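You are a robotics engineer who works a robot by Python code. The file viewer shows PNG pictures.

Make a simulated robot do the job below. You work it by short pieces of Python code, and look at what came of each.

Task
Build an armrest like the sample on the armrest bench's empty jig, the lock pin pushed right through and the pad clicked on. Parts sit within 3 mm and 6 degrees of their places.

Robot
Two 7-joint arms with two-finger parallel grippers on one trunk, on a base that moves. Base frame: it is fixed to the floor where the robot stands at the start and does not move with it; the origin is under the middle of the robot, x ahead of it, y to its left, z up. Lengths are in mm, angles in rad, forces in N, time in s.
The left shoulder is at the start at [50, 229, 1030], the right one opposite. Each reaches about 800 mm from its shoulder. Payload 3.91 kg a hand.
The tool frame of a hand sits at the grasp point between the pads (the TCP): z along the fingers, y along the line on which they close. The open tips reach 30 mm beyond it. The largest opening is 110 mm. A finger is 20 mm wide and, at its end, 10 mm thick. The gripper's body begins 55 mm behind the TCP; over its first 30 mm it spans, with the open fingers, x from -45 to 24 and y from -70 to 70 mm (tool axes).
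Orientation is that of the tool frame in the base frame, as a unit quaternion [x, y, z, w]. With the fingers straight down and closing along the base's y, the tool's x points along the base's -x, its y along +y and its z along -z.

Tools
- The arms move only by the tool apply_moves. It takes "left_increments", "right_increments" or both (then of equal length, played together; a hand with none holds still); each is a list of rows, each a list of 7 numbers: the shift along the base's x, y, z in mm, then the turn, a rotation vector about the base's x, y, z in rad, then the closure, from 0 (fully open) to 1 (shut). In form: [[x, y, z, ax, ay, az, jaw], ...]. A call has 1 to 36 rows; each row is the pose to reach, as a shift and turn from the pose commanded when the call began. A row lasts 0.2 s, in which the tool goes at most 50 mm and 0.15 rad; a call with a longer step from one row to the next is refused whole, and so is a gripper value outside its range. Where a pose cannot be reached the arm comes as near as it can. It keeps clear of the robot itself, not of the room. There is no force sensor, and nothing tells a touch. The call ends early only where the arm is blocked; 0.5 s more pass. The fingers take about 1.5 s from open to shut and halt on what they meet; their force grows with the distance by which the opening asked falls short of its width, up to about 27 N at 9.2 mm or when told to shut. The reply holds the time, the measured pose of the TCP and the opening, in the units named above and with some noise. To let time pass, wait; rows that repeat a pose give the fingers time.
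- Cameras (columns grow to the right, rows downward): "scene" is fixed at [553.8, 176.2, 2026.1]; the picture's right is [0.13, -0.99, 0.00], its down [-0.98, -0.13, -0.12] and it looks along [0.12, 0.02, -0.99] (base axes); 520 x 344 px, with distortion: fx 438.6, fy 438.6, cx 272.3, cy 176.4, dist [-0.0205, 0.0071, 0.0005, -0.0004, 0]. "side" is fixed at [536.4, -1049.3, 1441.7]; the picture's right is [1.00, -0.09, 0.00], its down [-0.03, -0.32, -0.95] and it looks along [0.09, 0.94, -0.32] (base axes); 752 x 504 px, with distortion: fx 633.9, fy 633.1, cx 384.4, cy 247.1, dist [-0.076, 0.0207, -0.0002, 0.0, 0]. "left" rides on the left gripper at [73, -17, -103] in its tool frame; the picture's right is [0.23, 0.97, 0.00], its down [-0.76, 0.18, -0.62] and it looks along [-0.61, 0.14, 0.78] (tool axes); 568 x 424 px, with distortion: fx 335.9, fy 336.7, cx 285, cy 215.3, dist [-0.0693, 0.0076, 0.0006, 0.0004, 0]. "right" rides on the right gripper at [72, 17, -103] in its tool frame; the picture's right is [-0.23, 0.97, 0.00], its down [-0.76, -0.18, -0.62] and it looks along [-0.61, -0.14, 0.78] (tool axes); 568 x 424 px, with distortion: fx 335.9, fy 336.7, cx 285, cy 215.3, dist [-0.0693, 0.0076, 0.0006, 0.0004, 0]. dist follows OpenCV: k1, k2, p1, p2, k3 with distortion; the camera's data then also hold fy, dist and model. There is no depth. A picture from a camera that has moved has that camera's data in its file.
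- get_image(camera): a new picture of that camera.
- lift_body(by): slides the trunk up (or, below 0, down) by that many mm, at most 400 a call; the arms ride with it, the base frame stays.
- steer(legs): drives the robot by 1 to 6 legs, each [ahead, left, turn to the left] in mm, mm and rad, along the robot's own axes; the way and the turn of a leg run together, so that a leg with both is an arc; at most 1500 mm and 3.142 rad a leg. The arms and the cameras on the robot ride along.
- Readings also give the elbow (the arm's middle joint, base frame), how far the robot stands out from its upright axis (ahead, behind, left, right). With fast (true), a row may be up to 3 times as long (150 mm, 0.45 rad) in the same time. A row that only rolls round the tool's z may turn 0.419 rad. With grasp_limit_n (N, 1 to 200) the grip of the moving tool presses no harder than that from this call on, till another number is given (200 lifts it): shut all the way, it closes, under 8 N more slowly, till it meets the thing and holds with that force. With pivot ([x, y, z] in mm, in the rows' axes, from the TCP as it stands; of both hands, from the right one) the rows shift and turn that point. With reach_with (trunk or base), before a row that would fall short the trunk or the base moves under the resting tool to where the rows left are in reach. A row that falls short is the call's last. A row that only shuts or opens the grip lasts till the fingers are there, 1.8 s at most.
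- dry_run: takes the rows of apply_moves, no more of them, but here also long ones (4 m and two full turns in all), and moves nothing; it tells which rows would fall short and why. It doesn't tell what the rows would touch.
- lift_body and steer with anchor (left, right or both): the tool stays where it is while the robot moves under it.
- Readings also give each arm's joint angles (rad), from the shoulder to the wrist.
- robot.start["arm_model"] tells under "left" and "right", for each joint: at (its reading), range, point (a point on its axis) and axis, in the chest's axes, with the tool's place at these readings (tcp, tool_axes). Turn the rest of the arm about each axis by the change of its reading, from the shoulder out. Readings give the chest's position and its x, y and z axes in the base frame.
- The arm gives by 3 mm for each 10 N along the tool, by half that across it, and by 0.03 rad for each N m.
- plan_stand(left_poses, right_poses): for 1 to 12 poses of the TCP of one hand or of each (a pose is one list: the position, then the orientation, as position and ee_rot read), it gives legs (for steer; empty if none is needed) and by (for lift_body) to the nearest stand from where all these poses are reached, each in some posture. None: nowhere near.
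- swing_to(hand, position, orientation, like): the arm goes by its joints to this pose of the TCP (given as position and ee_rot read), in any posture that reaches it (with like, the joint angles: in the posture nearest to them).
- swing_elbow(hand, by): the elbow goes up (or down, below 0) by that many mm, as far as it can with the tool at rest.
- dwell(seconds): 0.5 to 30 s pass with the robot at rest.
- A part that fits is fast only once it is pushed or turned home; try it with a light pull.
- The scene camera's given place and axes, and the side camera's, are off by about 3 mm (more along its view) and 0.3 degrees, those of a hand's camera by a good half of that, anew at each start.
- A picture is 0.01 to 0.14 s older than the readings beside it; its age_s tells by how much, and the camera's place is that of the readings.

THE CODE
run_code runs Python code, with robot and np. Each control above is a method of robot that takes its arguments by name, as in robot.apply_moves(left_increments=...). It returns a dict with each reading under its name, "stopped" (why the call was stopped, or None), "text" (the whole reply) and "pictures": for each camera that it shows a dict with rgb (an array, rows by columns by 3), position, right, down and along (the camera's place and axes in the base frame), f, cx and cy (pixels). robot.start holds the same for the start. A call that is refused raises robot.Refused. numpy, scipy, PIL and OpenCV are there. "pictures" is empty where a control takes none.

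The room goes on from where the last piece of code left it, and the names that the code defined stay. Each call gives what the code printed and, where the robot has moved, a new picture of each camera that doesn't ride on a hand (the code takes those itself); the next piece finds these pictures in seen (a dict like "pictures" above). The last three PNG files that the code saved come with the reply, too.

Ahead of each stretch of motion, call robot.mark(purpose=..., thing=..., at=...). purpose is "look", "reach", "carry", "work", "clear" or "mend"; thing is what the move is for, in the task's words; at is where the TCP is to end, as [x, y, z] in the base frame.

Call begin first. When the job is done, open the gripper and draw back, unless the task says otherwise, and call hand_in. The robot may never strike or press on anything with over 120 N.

Request:
begin()

```text
The code runs in /workdir/runs/start0.
t: 0.0
left_position: [416.1, 412.8, 1117.1]
left_ee_rot: [-0.001, 1.0, 0.0, 0.0]
left_opening: 110.0
left_joint angles: [-0.297, 2.299, 0.525, 1.382, 2.239, -1.794, 0.195]
left_elbow: [131.3, 453.7, 1232.2]
right_position: [348.8, -48.4, 1140.7]
right_ee_rot: [0.0, 1.0, 0.0, 0.0]
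right_opening: 110.1
right_joint angles: [2.122, 0.33, -1.258, 1.567, -0.993, 2.011, -1.686]
right_elbow: [299.7, -310.1, 1194.3]
trunk travel left (down, up): [-250.0, 253.0]
robot x, y, heading: [-3.2, 0.3, 0.001]
stands out: [461.0, 295.0, 524.0, 378.0]
chest position: [0.4, 0.1, 1029.6]
chest axes: [[1.0, 0.0, 0.0], [0.0, 1.0, 0.0], [0.0, 0.0, 1.0]]
at 0 s; pictures: scene, side
```

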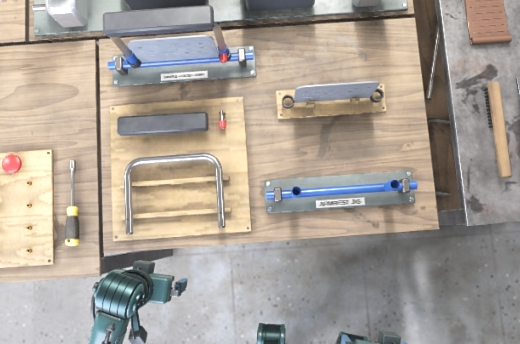

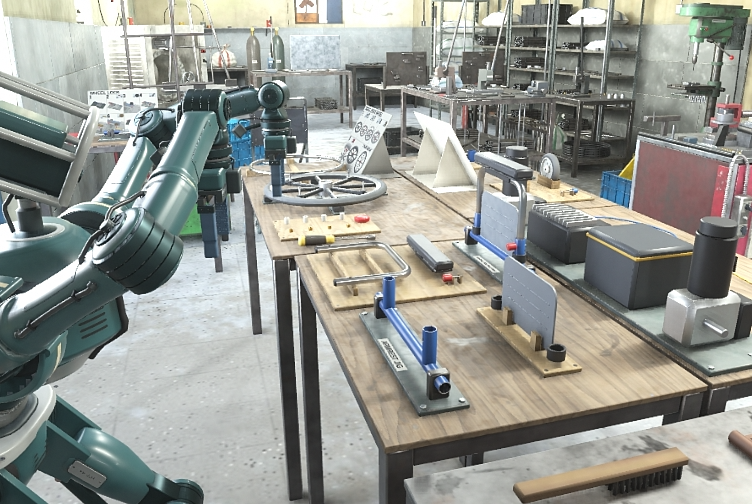

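```python
import numpy as np, cv2
from PIL import Image
print(robot.start.keys())
for k,v in robot.start.items():
    if k not in ('pictures',): print(k, str(v)[:1500])
P=robot.start['pictures']
for c in P: print(c,{k:v for k,v in P[c].items() if k!='rgb'})
def up(img,box,s,name):
    x0,y0,x1,y1=box
    im=Image.fromarray(img).crop(box).resize((int((x1-x0)*s),int((y1-y0)*s)),Image.BICUBIC); im.save(name)
up(P['scene']['rgb'],(90,0,440,250),4,'a.png')
up(P['side']['rgb'],(290,130,610,430),4,'b.png')
L=robot.get_image(camera='left');R=robot.get_image(camera='right')
print(L.keys(), L['text'])
Image.fromarray(np.hstack([L['pictures']['left']['rgb'],R['pictures']['right']['rgb']])).save('c.png')
```

```text
dict_keys(['stopped', 'text', 't', 'left_position', 'left_ee_rot', 'left_opening', 'left_joint angles', 'left_elbow', 'right_position', 'right_ee_rot', 'right_opening', 'right_joint angles', 'right_elbow', 'trunk travel left (down, up)', 'robot x, y, heading', 'stands out', 'chest position', 'chest axes', 'pictures', 'arm_model'])
stopped None
text t: 0.0
left_position: [416.1, 412.8, 1117.1]
left_ee_rot: [-0.001, 1.0, 0.0, 0.0]
left_opening: 110.0
left_joint angles: [-0.297, 2.299, 0.525, 1.382, 2.239, -1.794, 0.195]
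left_elbow: [131.3, 453.7, 1232.2]
right_position: [348.8, -48.4, 1140.7]
right_ee_rot: [0.0, 1.0, 0.0, 0.0]
right_opening: 110.1
right_joint angles: [2.122, 0.33, -1.258, 1.567, -0.993, 2.011, -1.686]
right_elbow: [299.7, -310.1, 1194.3]
trunk travel left (down, up): [-250.0, 253.0]
robot x, y, heading: [-3.2, 0.3, 0.001]
stands out: [461.0, 295.0, 524.0, 378.0]
chest position: [0.4, 0.1, 1029.6]
chest axes: [[1.0, 0.0, 0.0], [0.0, 1.0, 0.0], [0.0, 0.0, 1.0]]
t 0.0
left_position [416.1, 412.8, 1117.1]
left_ee_rot [-0.001, 1.0, 0.0, 0.0]
left_opening 110.0
left_joint angles [-0.297, 2.299, 0.525, 1.382, 2.239, -1.794, 0.195]
left_elbow [131.3, 453.7, 1232.2]
right_position [348.8, -48.4, 1140.7]
right_ee_rot [0.0, 1.0, 0.0, 0.0]
right_opening 110.1
right_joint angles [2.122, 0.33, -1.258, 1.567, -0.993, 2.011, -1.686]
right_elbow [299.7, -310.1, 1194.3]
trunk travel left (down, up) [-250.0, 253.0]
robot x, y, heading [-3.2, 0.3, 0.001]
stands out [461.0, 295.0, 524.0, 378.0]
chest position [0.4, 0.1, 1029.6]
chest axes [[1.0, 0.0, 0.0], [0.0, 1.0, 0.0], [0.0, 0.0, 1.0]]
arm_model {'left': {'at': [-0.29636, 2.29773, 0.52534, 1.38265, 2.23961, -1.7949, 0.19495], 'range': [[-1.15192, 2.96706], [-0.40143, 2.56563], [-2.56563, 2.56563], [0.03491, 2.51327], [-2.86234, 2.86234], [-2.00713, 2.00713], [-3.00197, 3.00197]], 'point': [[50.0, 164.6, 0.0], [50.0, 229.0, 0.0], [68.0, 298.5, 59.1], [128.9, 454.0, 199.2], [221.0, 451.9, 232.7], [416.2, 413.6, 278.1], [416.2, 413.6, 223.1]], 'axis': [[0.0, -1.0, 0.0], [0.9564, 0.0, -0.292], [-0.1941, -0.7472, -0.6357], [0.291, 0.575, -0.7647], [-0.9566, 0.1877, -0.2229], [-0.1925, -0.9813, -0.0003], [-0.0007, -0.0002, 1.0]], 'slides': [False, False, False, False, False, False, False], 'tcp': [416.3, 413.6, 88.1], 'tool_axes': [[-1.0, -0.0012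, -0.0007], [-0.0012, 1.0, 0.0002], [0.0007, 0.0002, -1.0]]}, 'right': {'at': [2.12267, 0.33039, -1.25768, 1.56713, -0.99274, 2.00992, -1.68546], 'range': [[-1.15192, 2.96706], [-0.40143, 2.56563], [-2.56563, 2.56563], [0.03491, 2.51327], [-2.86234, 2.86234], [-2.00713, 2.00713], [-3.00197, 3.00197]], 'point': [[50.0, -164.6, 0.0], [50.0, -229.0, 0.0], [124.9, -259.2, 46.1], [301.7, -311.6, 162.2], [327.8, -231.8, 213.0], [349.1, -48.5, 299.9], [349.1, -48.4, 244.9]], 'axis': [[0.0, -1.0, 0.0], [0.5243, 0.0, -0.8515], [0.8055, -0.3244, 0.496], [-0.5839, -0.2913, 0.7578], [0.1043, 0.8987, 0.4259], [-0.9933, 0.1153, 0.0001], [0.0, 0.0008, -1.0]], 'slides': [False, False, False, False, False, False, False], 'tcp': [349.1, -48.3, 109.9], 'tool_axes': [[-1.0, 0.0008, 0.0], [0.0008, 1.0,
scene {'position': array([ 553.8,  176.2, 2026.1]), 'right': array([ 0.1266, -0.992 ,  0.    ]), 'down': array([-0.9847, -0.1257, -0.121 ]), 'along': array([ 0.12  ,  0.0153, -0.9927]), 'f': 438.6, 'cx': 272.3, 'cy': 176.4, 'fy': 438.6, 'dist': array([-0.0205,  0.0071,  0.0005, -0.0004,  0.    ]), 'model': 'radial', 'age_s': 0.093}
right {'position': array([ 276.4,  -30.9, 1244.5]), 'right': array([2.290e-01, 9.735e-01, 6.000e-04]), 'down': array([ 0.7613, -0.1794,  0.623 ]), 'along': array([ 0.6066, -0.1422, -0.7822]), 'f': 335.9, 'cx': 285.0, 'cy': 215.3, 'fy': 336.7, 'dist': array([-0.0693,  0.0076,  0.0006,  0.0004,  0.    ]), 'model': 'radial', 'age_s': 0.1}
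left {'position': array([ 344.3,  397.7, 1220.9]), 'right': array([-2.277e-01,  9.738e-01, -6.000e-04]), 'down': array([0.761 , 0.1783, 0.6237]), 'along': array([ 0.6074,  0.1416, -0.7816]), 'f': 335.9, 'cx': 285.0, 'cy': 215.3, 'fy': 336.7, 'dist': array([-0.0693,  0.0076,  0.0006,  0.0004,  0.    ]), 'model': 'radial', 'age_s': 0.081}
side {'position': array([  536.4, -1049.3,  1441.7]), 'right': array([ 0.9958, -0.0918,  0.    ]), 'down': array([-0.0298, -0.3235, -0.9457]), 'along': array([ 0.0869,  0.9417, -0.3249]), 'f': 633.9, 'cx': 384.4, 'cy': 247.1, 'fy': 633.1, 'dist': array([-0.076 ,  0.0207, -0.0002,  0.    ,  0.    ]), 'model': 'radial', 'age_s': 0.086}
dict_keys(['stopped', 'text', 'taken', 'pictures']) taken
at 0 s; pictures: a.png, b.png, c.png
```

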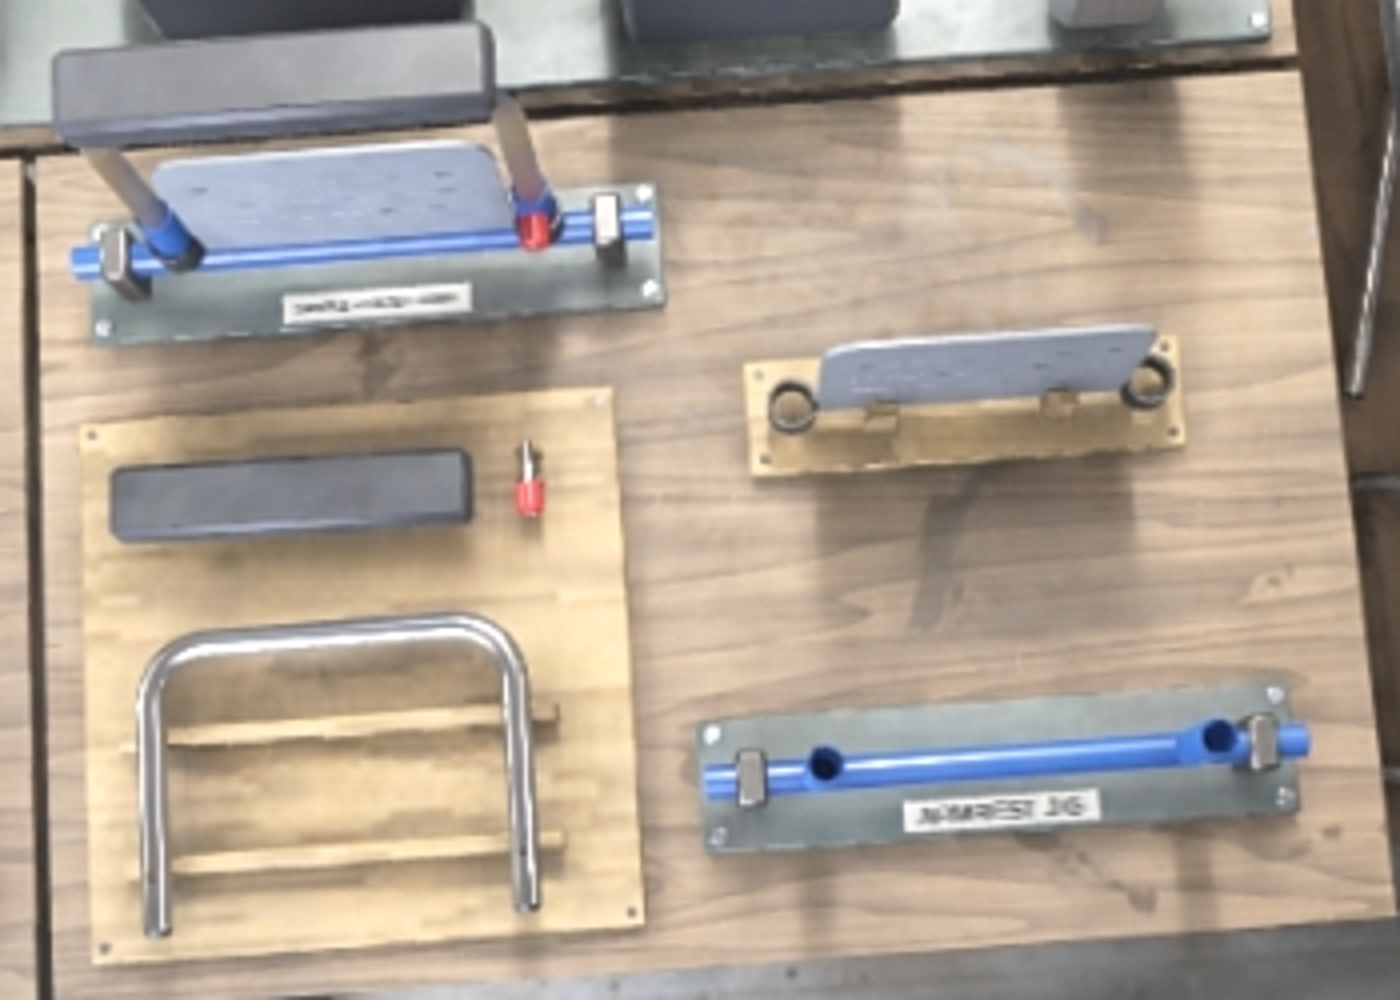

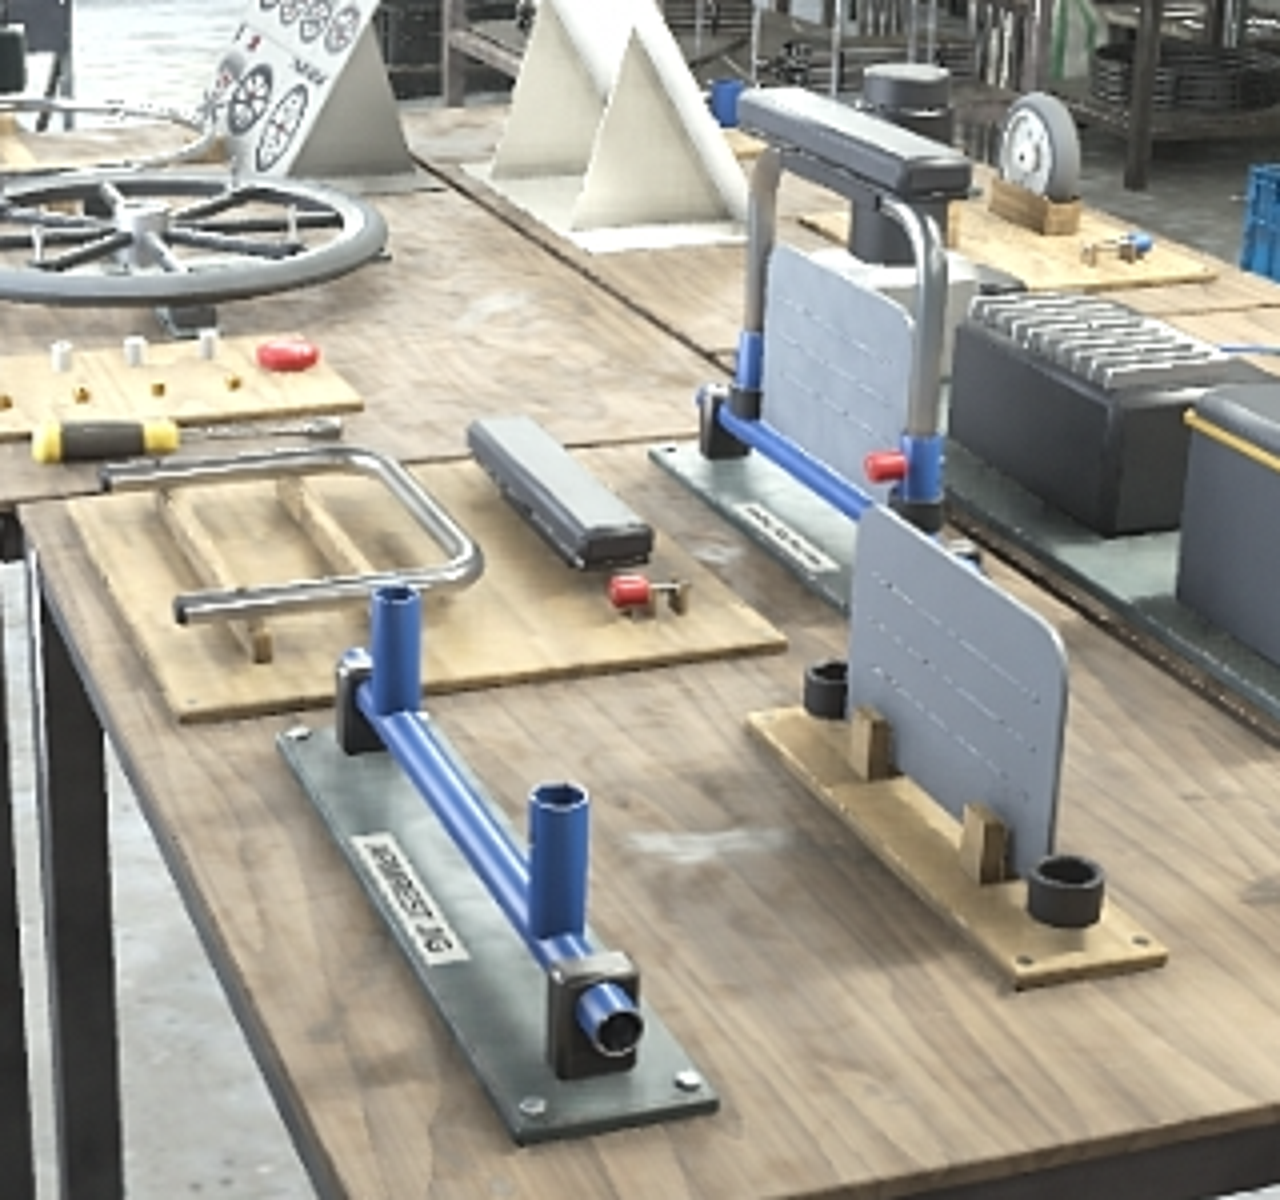

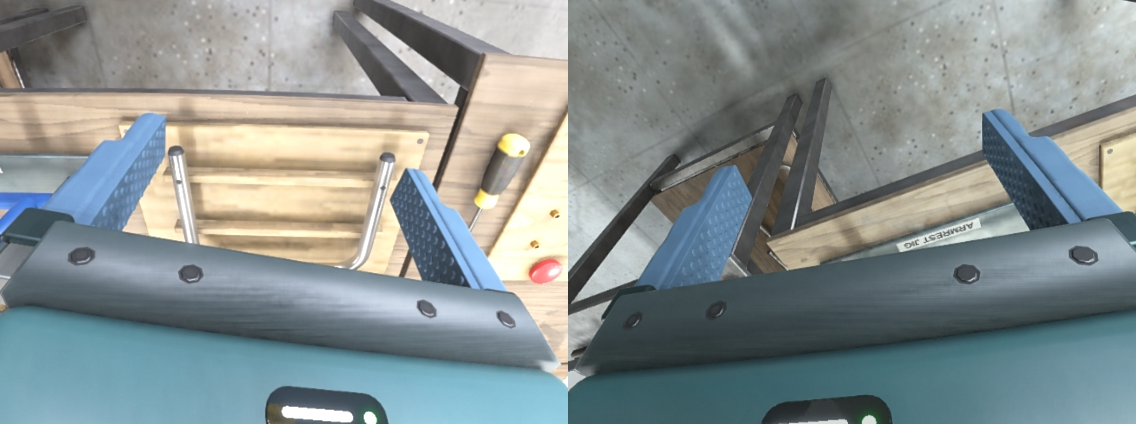

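```python
def avg(cam,n=12):
    ims=[];p=None
    for i in range(n):
        r=robot.get_image(camera=cam); p=r['pictures'][cam]; ims.append(p['rgb'].astype(np.float32))
    q=dict(p); q['rgb']=np.clip(np.mean(ims,0)+.5,0,255).astype(np.uint8); q['f32']=np.mean(ims,0)
    return q
SC=avg('scene');SD=avg('side');L0=avg('left',6);R0=avg('right',6)
def K(p): return np.array([[p['f'],0,p['cx']],[0,p['fy'],p['cy']],[0,0,1.]])
def Rm(p): return np.array([p['right'],p['down'],p['along']])
def ray(p,uv):
    u=cv2.undistortPointsIter(np.array(uv,float).reshape(-1,1,2),K(p),np.array(p['dist']),None,None,(3,50,1e-9)).reshape(-1,2)[0]
    d=Rm(p).T@np.array([u[0],u[1],1]); return np.array(p['position'],float),d/np.linalg.norm(d)
def proj(p,X):
    X=np.array(X,float).reshape(-1,3); c=(X-p['position'])@Rm(p).T
    return cv2.projectPoints(c,np.zeros(3),np.zeros(3),K(p),np.array(p['dist']))[0].reshape(-1,2)
def onz(p,uv,z):
    o,d=ray(p,uv); return o+d*(z-o[2])/d[2]
def tri(*obs):
    A=np.zeros((3,3));b=np.zeros(3);rs=[]
    for p,uv in obs:
        o,d=ray(p,uv); M=np.eye(3)-np.outer(d,d);A+=M;b+=M@o;rs.append((o,M))
    X=np.linalg.solve(A,b); return X,[round(float(np.linalg.norm(M@(X-o))),1) for o,M in rs]
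from PIL import ImageDraw
def crop(p,box,s,name=None,pts=None,grid=10,gamma=1.0):
    x0,y0,x1,y1=box
    img=p['rgb'] if isinstance(p,dict) else p
    if gamma!=1: img=(255*(img/255.)**gamma).astype(np.uint8)
    im=Image.fromarray(img).crop(box).resize((int((x1-x0)*s),int((y1-y0)*s)),Image.LANCZOS)
    d=ImageDraw.Draw(im)
    if grid:
        for x in range((x0//grid+1)*grid,x1,grid):
            X=(x-x0+.5)*s; d.line([(X,0),(X,8)],fill=(255,255,0)); d.text((X+2,8),str(x),fill=(255,0,0))
        for y in range((y0//grid+1)*grid,y1,grid):
            Y=(y-y0+.5)*s; d.line([(0,Y),(8,Y)],fill=(255,255,0)); d.text((10,Y-5),str(y),fill=(255,0,0))
    if pts is not None:
        for u,v in pts:
            X=(u-x0+.5)*s;Y=(v-y0+.5)*s; d.ellipse([X-1.5,Y-1.5,X+1.5,Y+1.5],fill=(0,255,0))
    if name: im.save(name)
    return im
np.set_printoptions(precision=2,suppress=True,linewidth=160)
crop(SD,(440,140,560,300),8,'a.png')
crop(SC,(95,0,265,95),8,'b.png')
crop(SD,(395,225,485,305),12,'c.png')
```

```text
at 0 s; pictures: a.png, b.png, c.png
```

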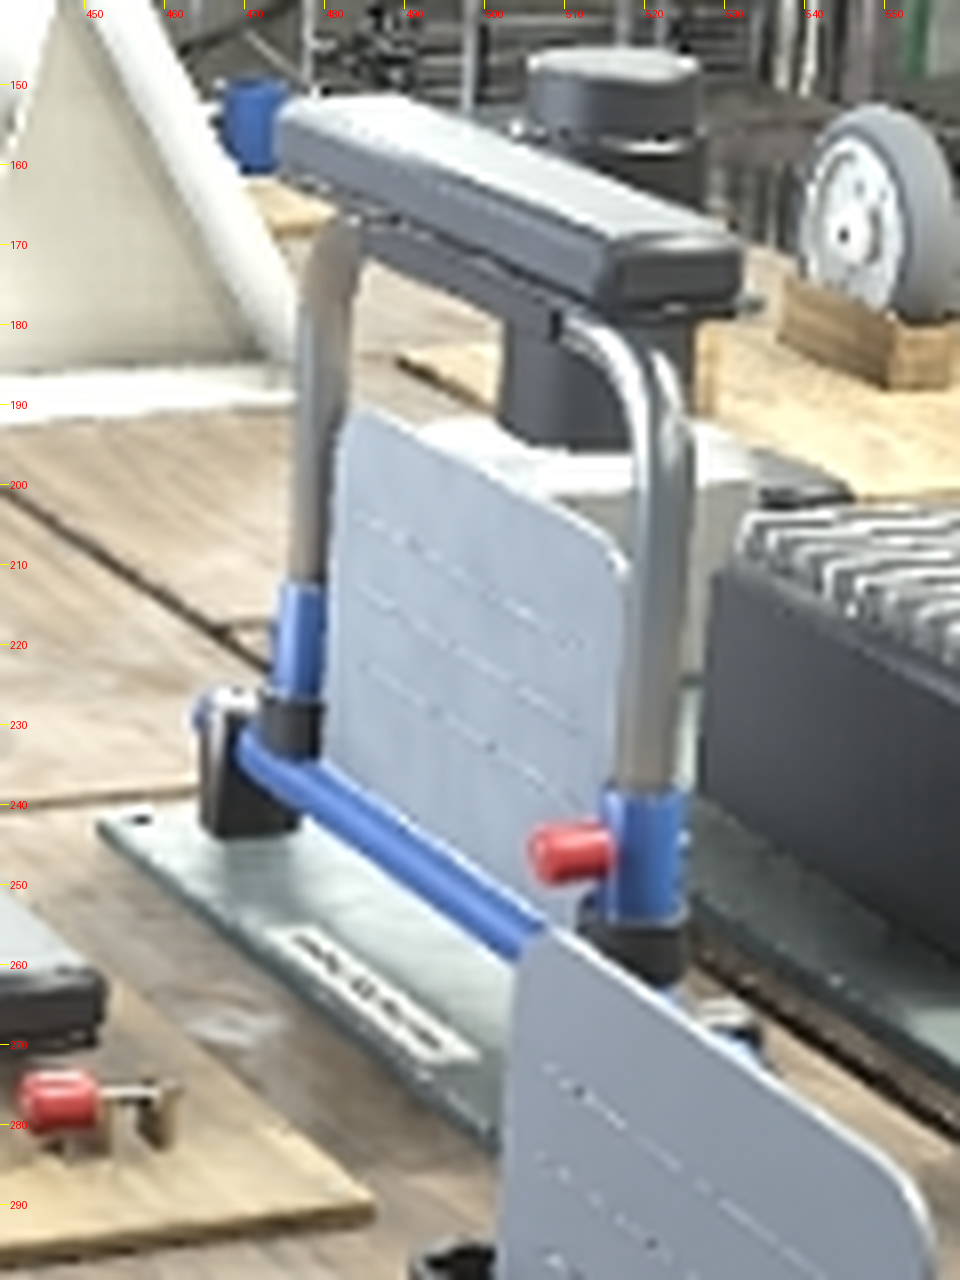

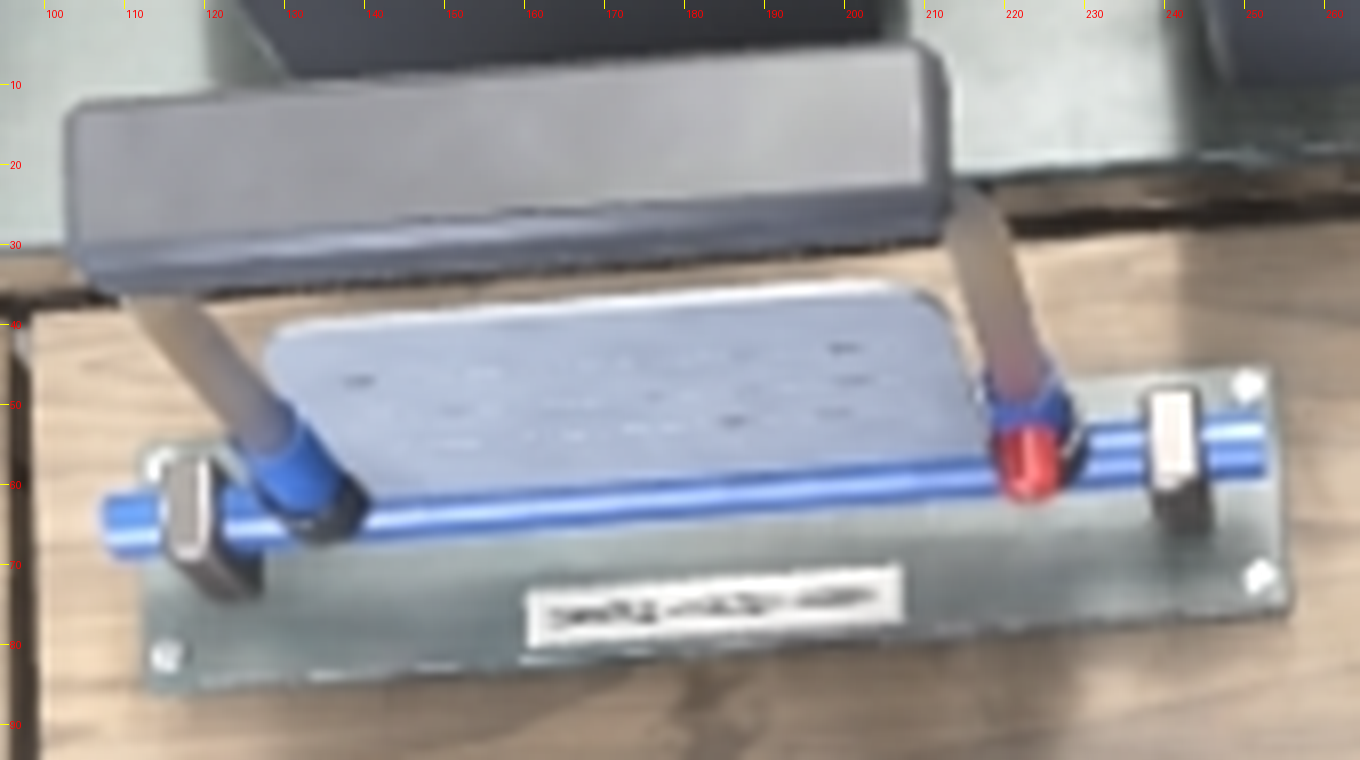

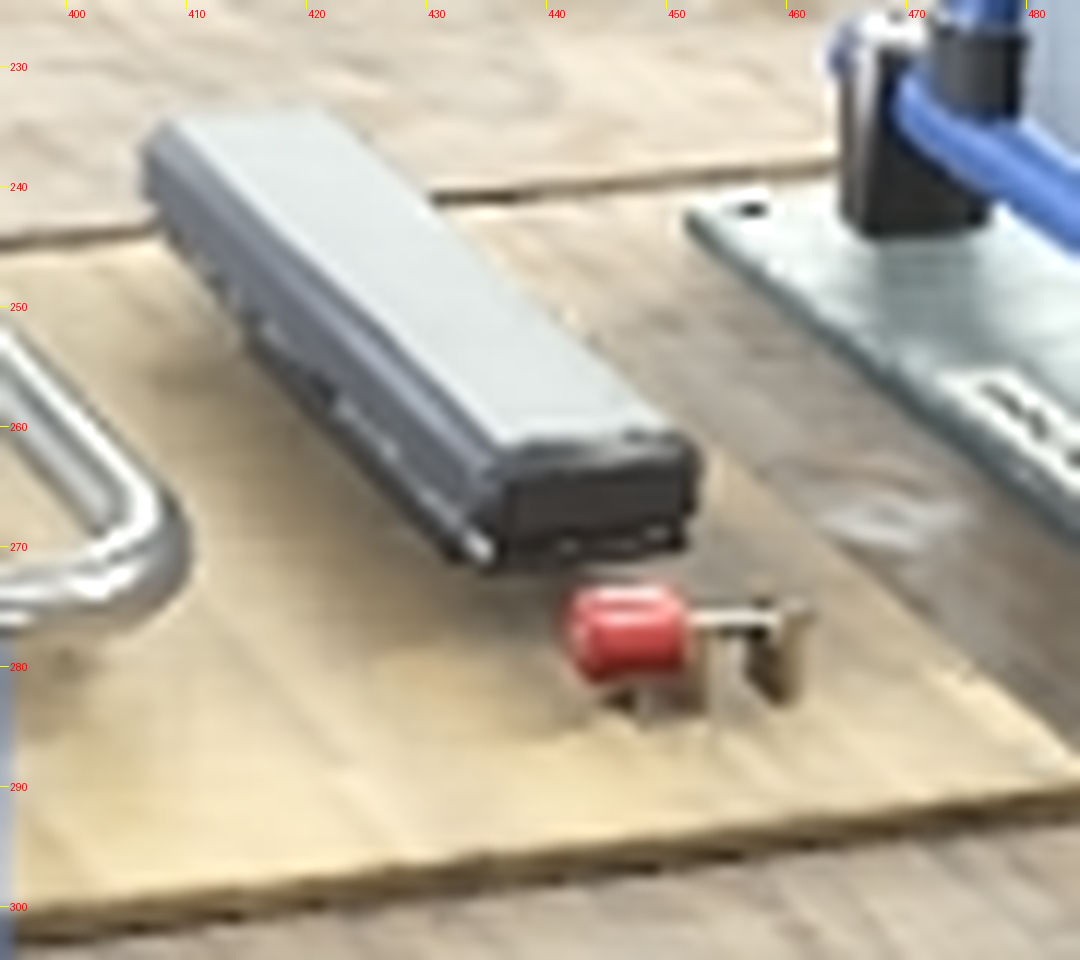

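```python
crop(SC,(255,160,430,222),9,'a.png')
crop(SD,(350,265,480,425),8,'b.png')
crop(SD,(470,245,590,385),8,'c.png')
```

```text
at 0 s; pictures: a.png, b.png, c.png
```

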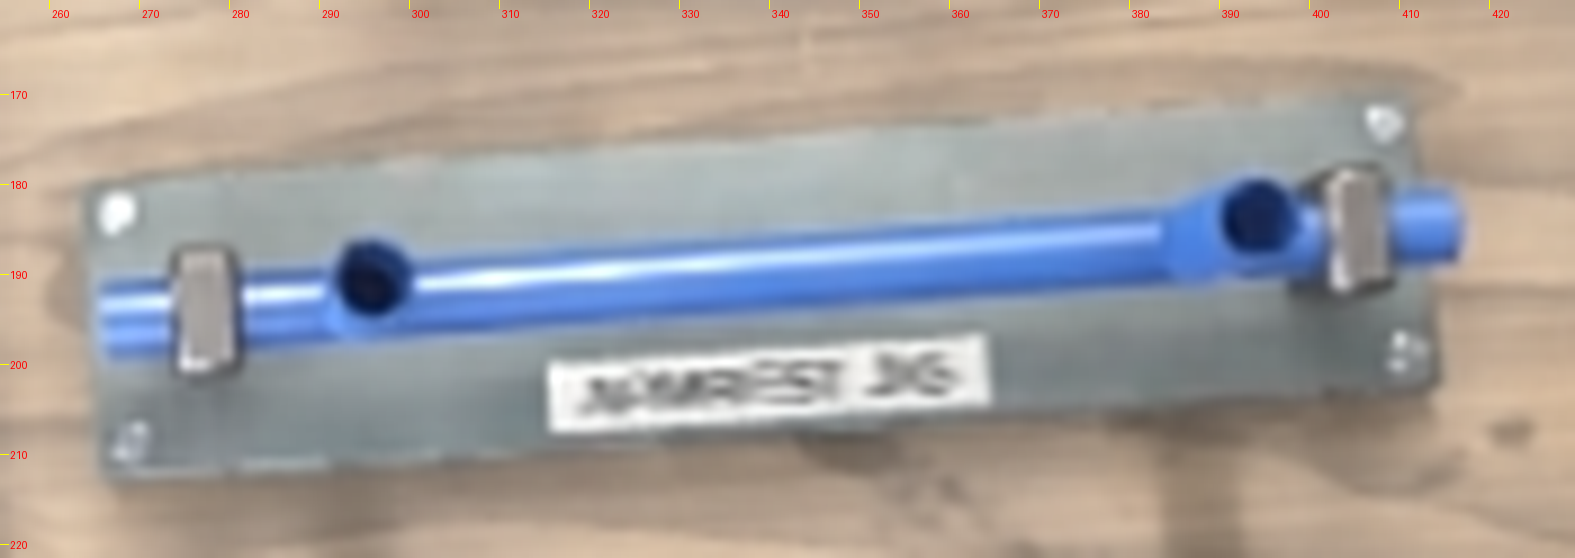

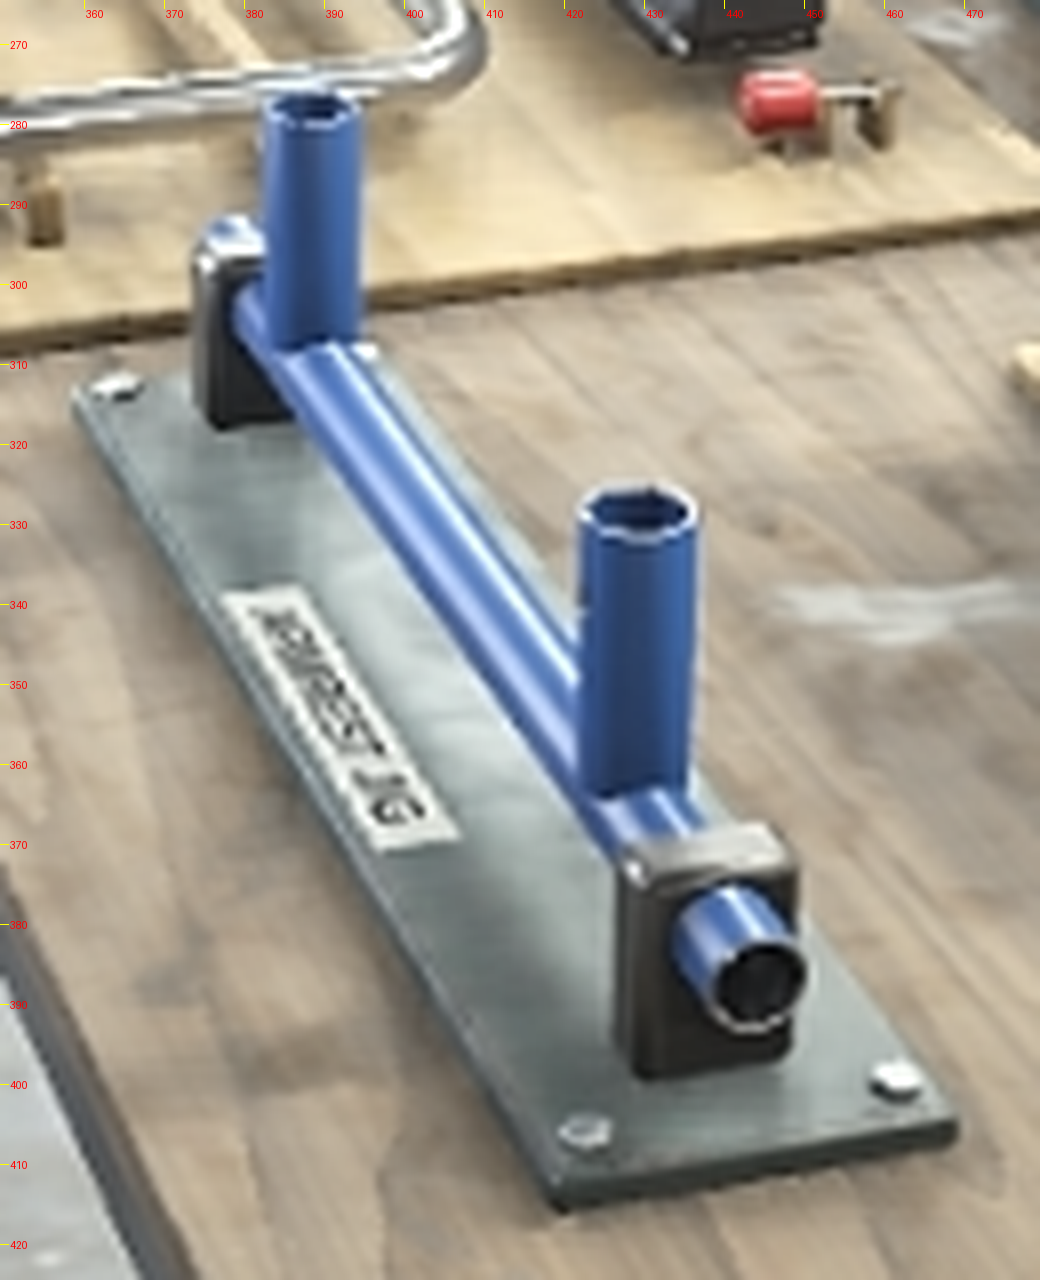

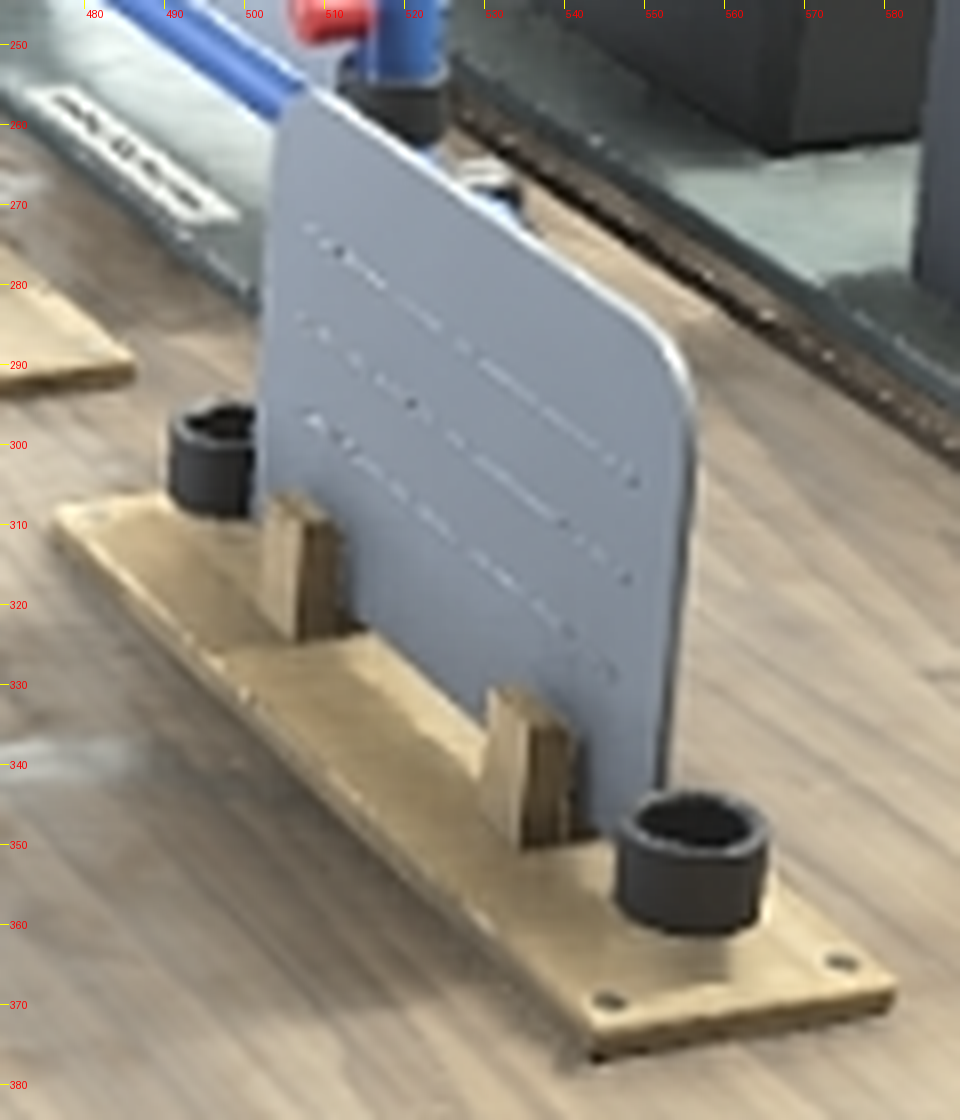

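```python
crop(SC,(268,72,396,128),11,'a.png')
crop(SC,(102,90,260,246),8,'b.png')
crop(SD,(300,225,420,320),10,'c.png')
```

```text
at 0 s; pictures: a.png, b.png, c.png
```

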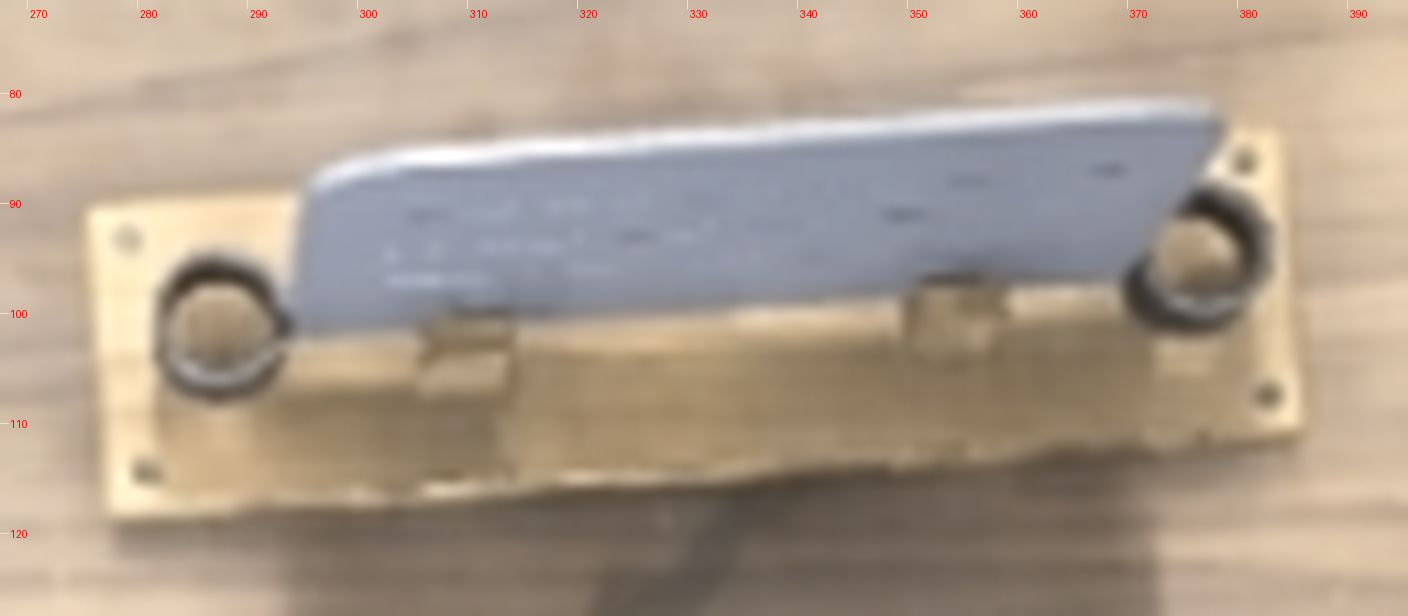

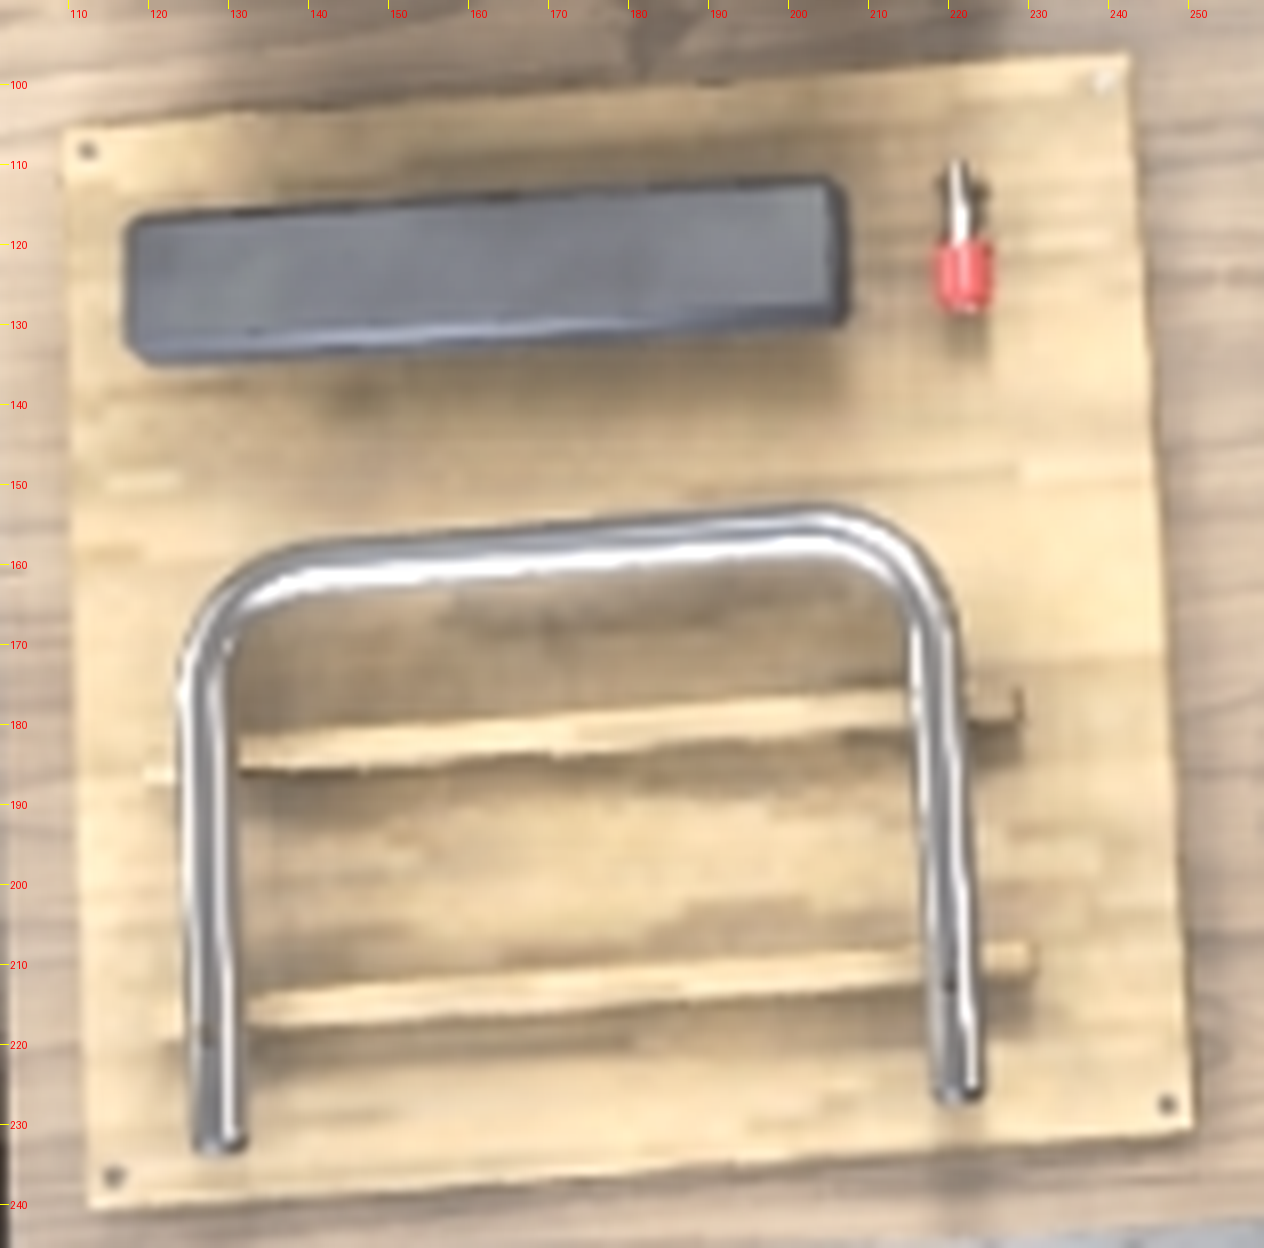

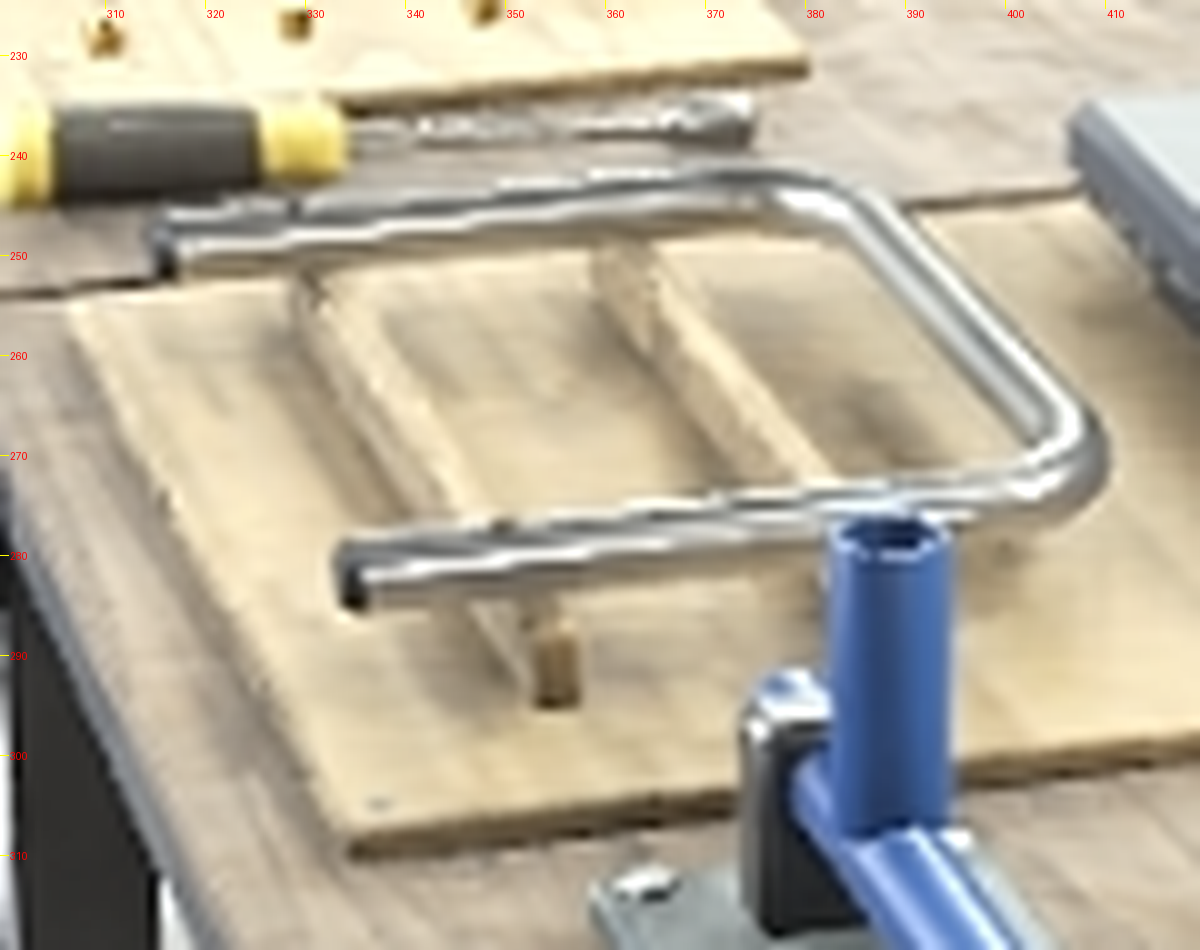

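```python
def cp(box,s): return lambda X,Y:(box[0]+X/s-.5,box[1]+Y/s-.5)
scJ=cp((255,160),9); sdJ=cp((350,265),8); sdP=cp((470,245),8); scP=cp((268,72),11); scB=cp((102,90),8); sdU=cp((300,225),10)
sdS=cp((440,140),8); scS=cp((95,0),8); sdD=cp((395,225),12)
pts={
'sockL':(scJ(373,277),sdJ(313,108)),
'sockR':(scJ(1259,216),sdJ(638,511)),
'boltFR':(scJ(1384,121),sdJ(896,1079)),
'boltNR':(scJ(1407,352),sdJ(585,1130)),
'boltNL':(scJ(131,443),sdJ(116,385)),
'railEndR':(scJ(1461,226),sdJ(755,985)),
'ringL':(scP(217,318),sdP(230,424)),
'ringR':(scP(1204,246),sdP(693,823)),
'standFR':(scP(1245,161),sdP(842,962)),
'standNR':(scP(1268,396),sdP(609,1001)),
'legR':(scB(958,1100),sdU(350,577)),
'legL':(scB(219,1152),sdU(163,249)),
'holeR':(scB(950,986),sdU(503,524)),
'holeL':(scB(208,1038),sdU(294,208)),
'boardNR':(scB(1167,1105),sdU(380,803)),
'boardNRc':(scB(1194,1131),sdU(347,838)),
'pinhead':(scB(963,276),sdD(630,633)),
'pintip':(scB(957,160),sdD(812,615)),
'padtopNR':(scB(828,300),sdD(500,443)),
'padtopFR':(scB(826,184),sdD(668,430)),
'padtopNL':(scB(136,338),sdD(175,118)),
'padtopFL':(scB(134,220),sdD(320,110)),
'SpadNR':(scS(922,186),sdS(610,236)),
'SpadFR':(scS(918,48),sdS(722,230)),
'SpadNL':(scS(78,245),sdS(300,100)),
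'SpadFL':(scS(78,105),sdS(402,96)),
'Spin':(scS(1027,462),sdS(574,853)),
'SsockR':(scS(1019,378),sdS(645,790)),
'SsockL':(scS(265,428),sdS(305,585)),
'SboltNL':(scS(167,656),sdS(140,820)),
}
T={}
for k,(a,b) in pts.items():
    T[k],e=tri((SC,a),(SD,b)); print(k,T[k],e)
for a,b in (('sockL','sockR'),('ringL','ringR'),('legL','legR'),('holeL','holeR'),('SsockL','SsockR'),('padtopNL','padtopNR'),('SpadNL','SpadNR'),('pintip','pinhead')):
    d=T[a]-T[b]; print(a,b,d,np.linalg.norm(d),np.degrees(np.arctan2(d[1],d[0])))
crop(L0,(100,90,440,290),4,'a.png',grid=20)
```

```text
sockL [654.63 131.49 968.23] [0.7, 0.7]
sockR [ 700.45 -103.47  969.25] [1.4, 1.4]
boltFR [ 747.33 -164.67  867.22] [1.8, 1.8]
boltNR [ 680.26 -177.61  867.47] [1.3, 1.3]
boltNL [607.27 191.71 865.75] [0.4, 0.4]
railEndR [ 714.14 -179.59  900.67] [1.9, 1.9]
ringL [897.3  180.06 894.38] [0.2, 0.2]
ringR [944.51 -54.73 894.9 ] [1.2, 1.2]
standFR [977.96 -68.91 864.8 ] [1.3, 1.3]
standNR [918.74 -80.35 864.77] [1.2, 1.2]
legR [545.34 307.21 891.86] [1.0, 1.0]
legL [499.46 540.23 892.67] [1.7, 1.7]
holeR [580.97 313.76 901.09] [1.0, 1.0]
holeL [534.69 547.14 900.64] [1.3, 1.3]
boardNR [551.15 241.99 863.93] [0.1, 0.1]
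boardNRc [543.69 232.24 860.14] [0.2, 0.2]
pinhead [815.79 345.54 879.  ] [0.3, 0.3]
pintip [854.81 353.27 878.45] [0.0, 0.0]
padtopNR [795.7  384.15 906.16] [0.1, 0.1]
padtopFR [832.91 390.67 905.59] [1.4, 1.4]
padtopNL [756.45 606.91 905.35] [1.4, 1.4]
padtopFL [793.51 614.9  903.98] [0.7, 0.7]
SpadNR [ 973.56  364.66 1136.47] [0.3, 0.3]
SpadFR [1010.7   371.55 1136.74] [1.1, 1.1]
SpadNL [ 931.67  587.02 1135.58] [2.3, 2.3]
SpadFL [ 969.45  594.14 1135.51] [0.9, 0.9]
Spin [973.18 357.4  949.17] [0.0, 0.0]
SsockR [994.15 360.7  967.21] [0.8, 0.8]
SsockL [946.45 595.28 966.73] [1.0, 1.0]
SboltNL [902.71 656.38 861.88] [1.4, 1.4]
sockL sockR [-45.82 234.96  -1.02] 239.3843524518189 101.03509543404897
ringL ringR [-47.21 234.79  -0.53] 239.4938152480557 101.36873828516592
legL legR [-45.88 233.02   0.81] 237.49855114398477 101.13958235516661
holeL holeR [-46.28 233.39  -0.45] 237.93095444315284 101.21635604965799
SsockL SsockR [-47.7  234.57  -0.48] 239.37387381296207 101.49458958040677
padtopNL padtopNR [-39.25 222.77  -0.81] 226.19999640751766 99.99199544268677
SpadNL SpadNR [-41.89 222.35  -0.89] 226.26734033384486 100.66869243438954
pintip pinhead [39.02  7.73 -0.55] 39.78722696337067 11.210027821162148
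at 0 s; pictures: a.png
```

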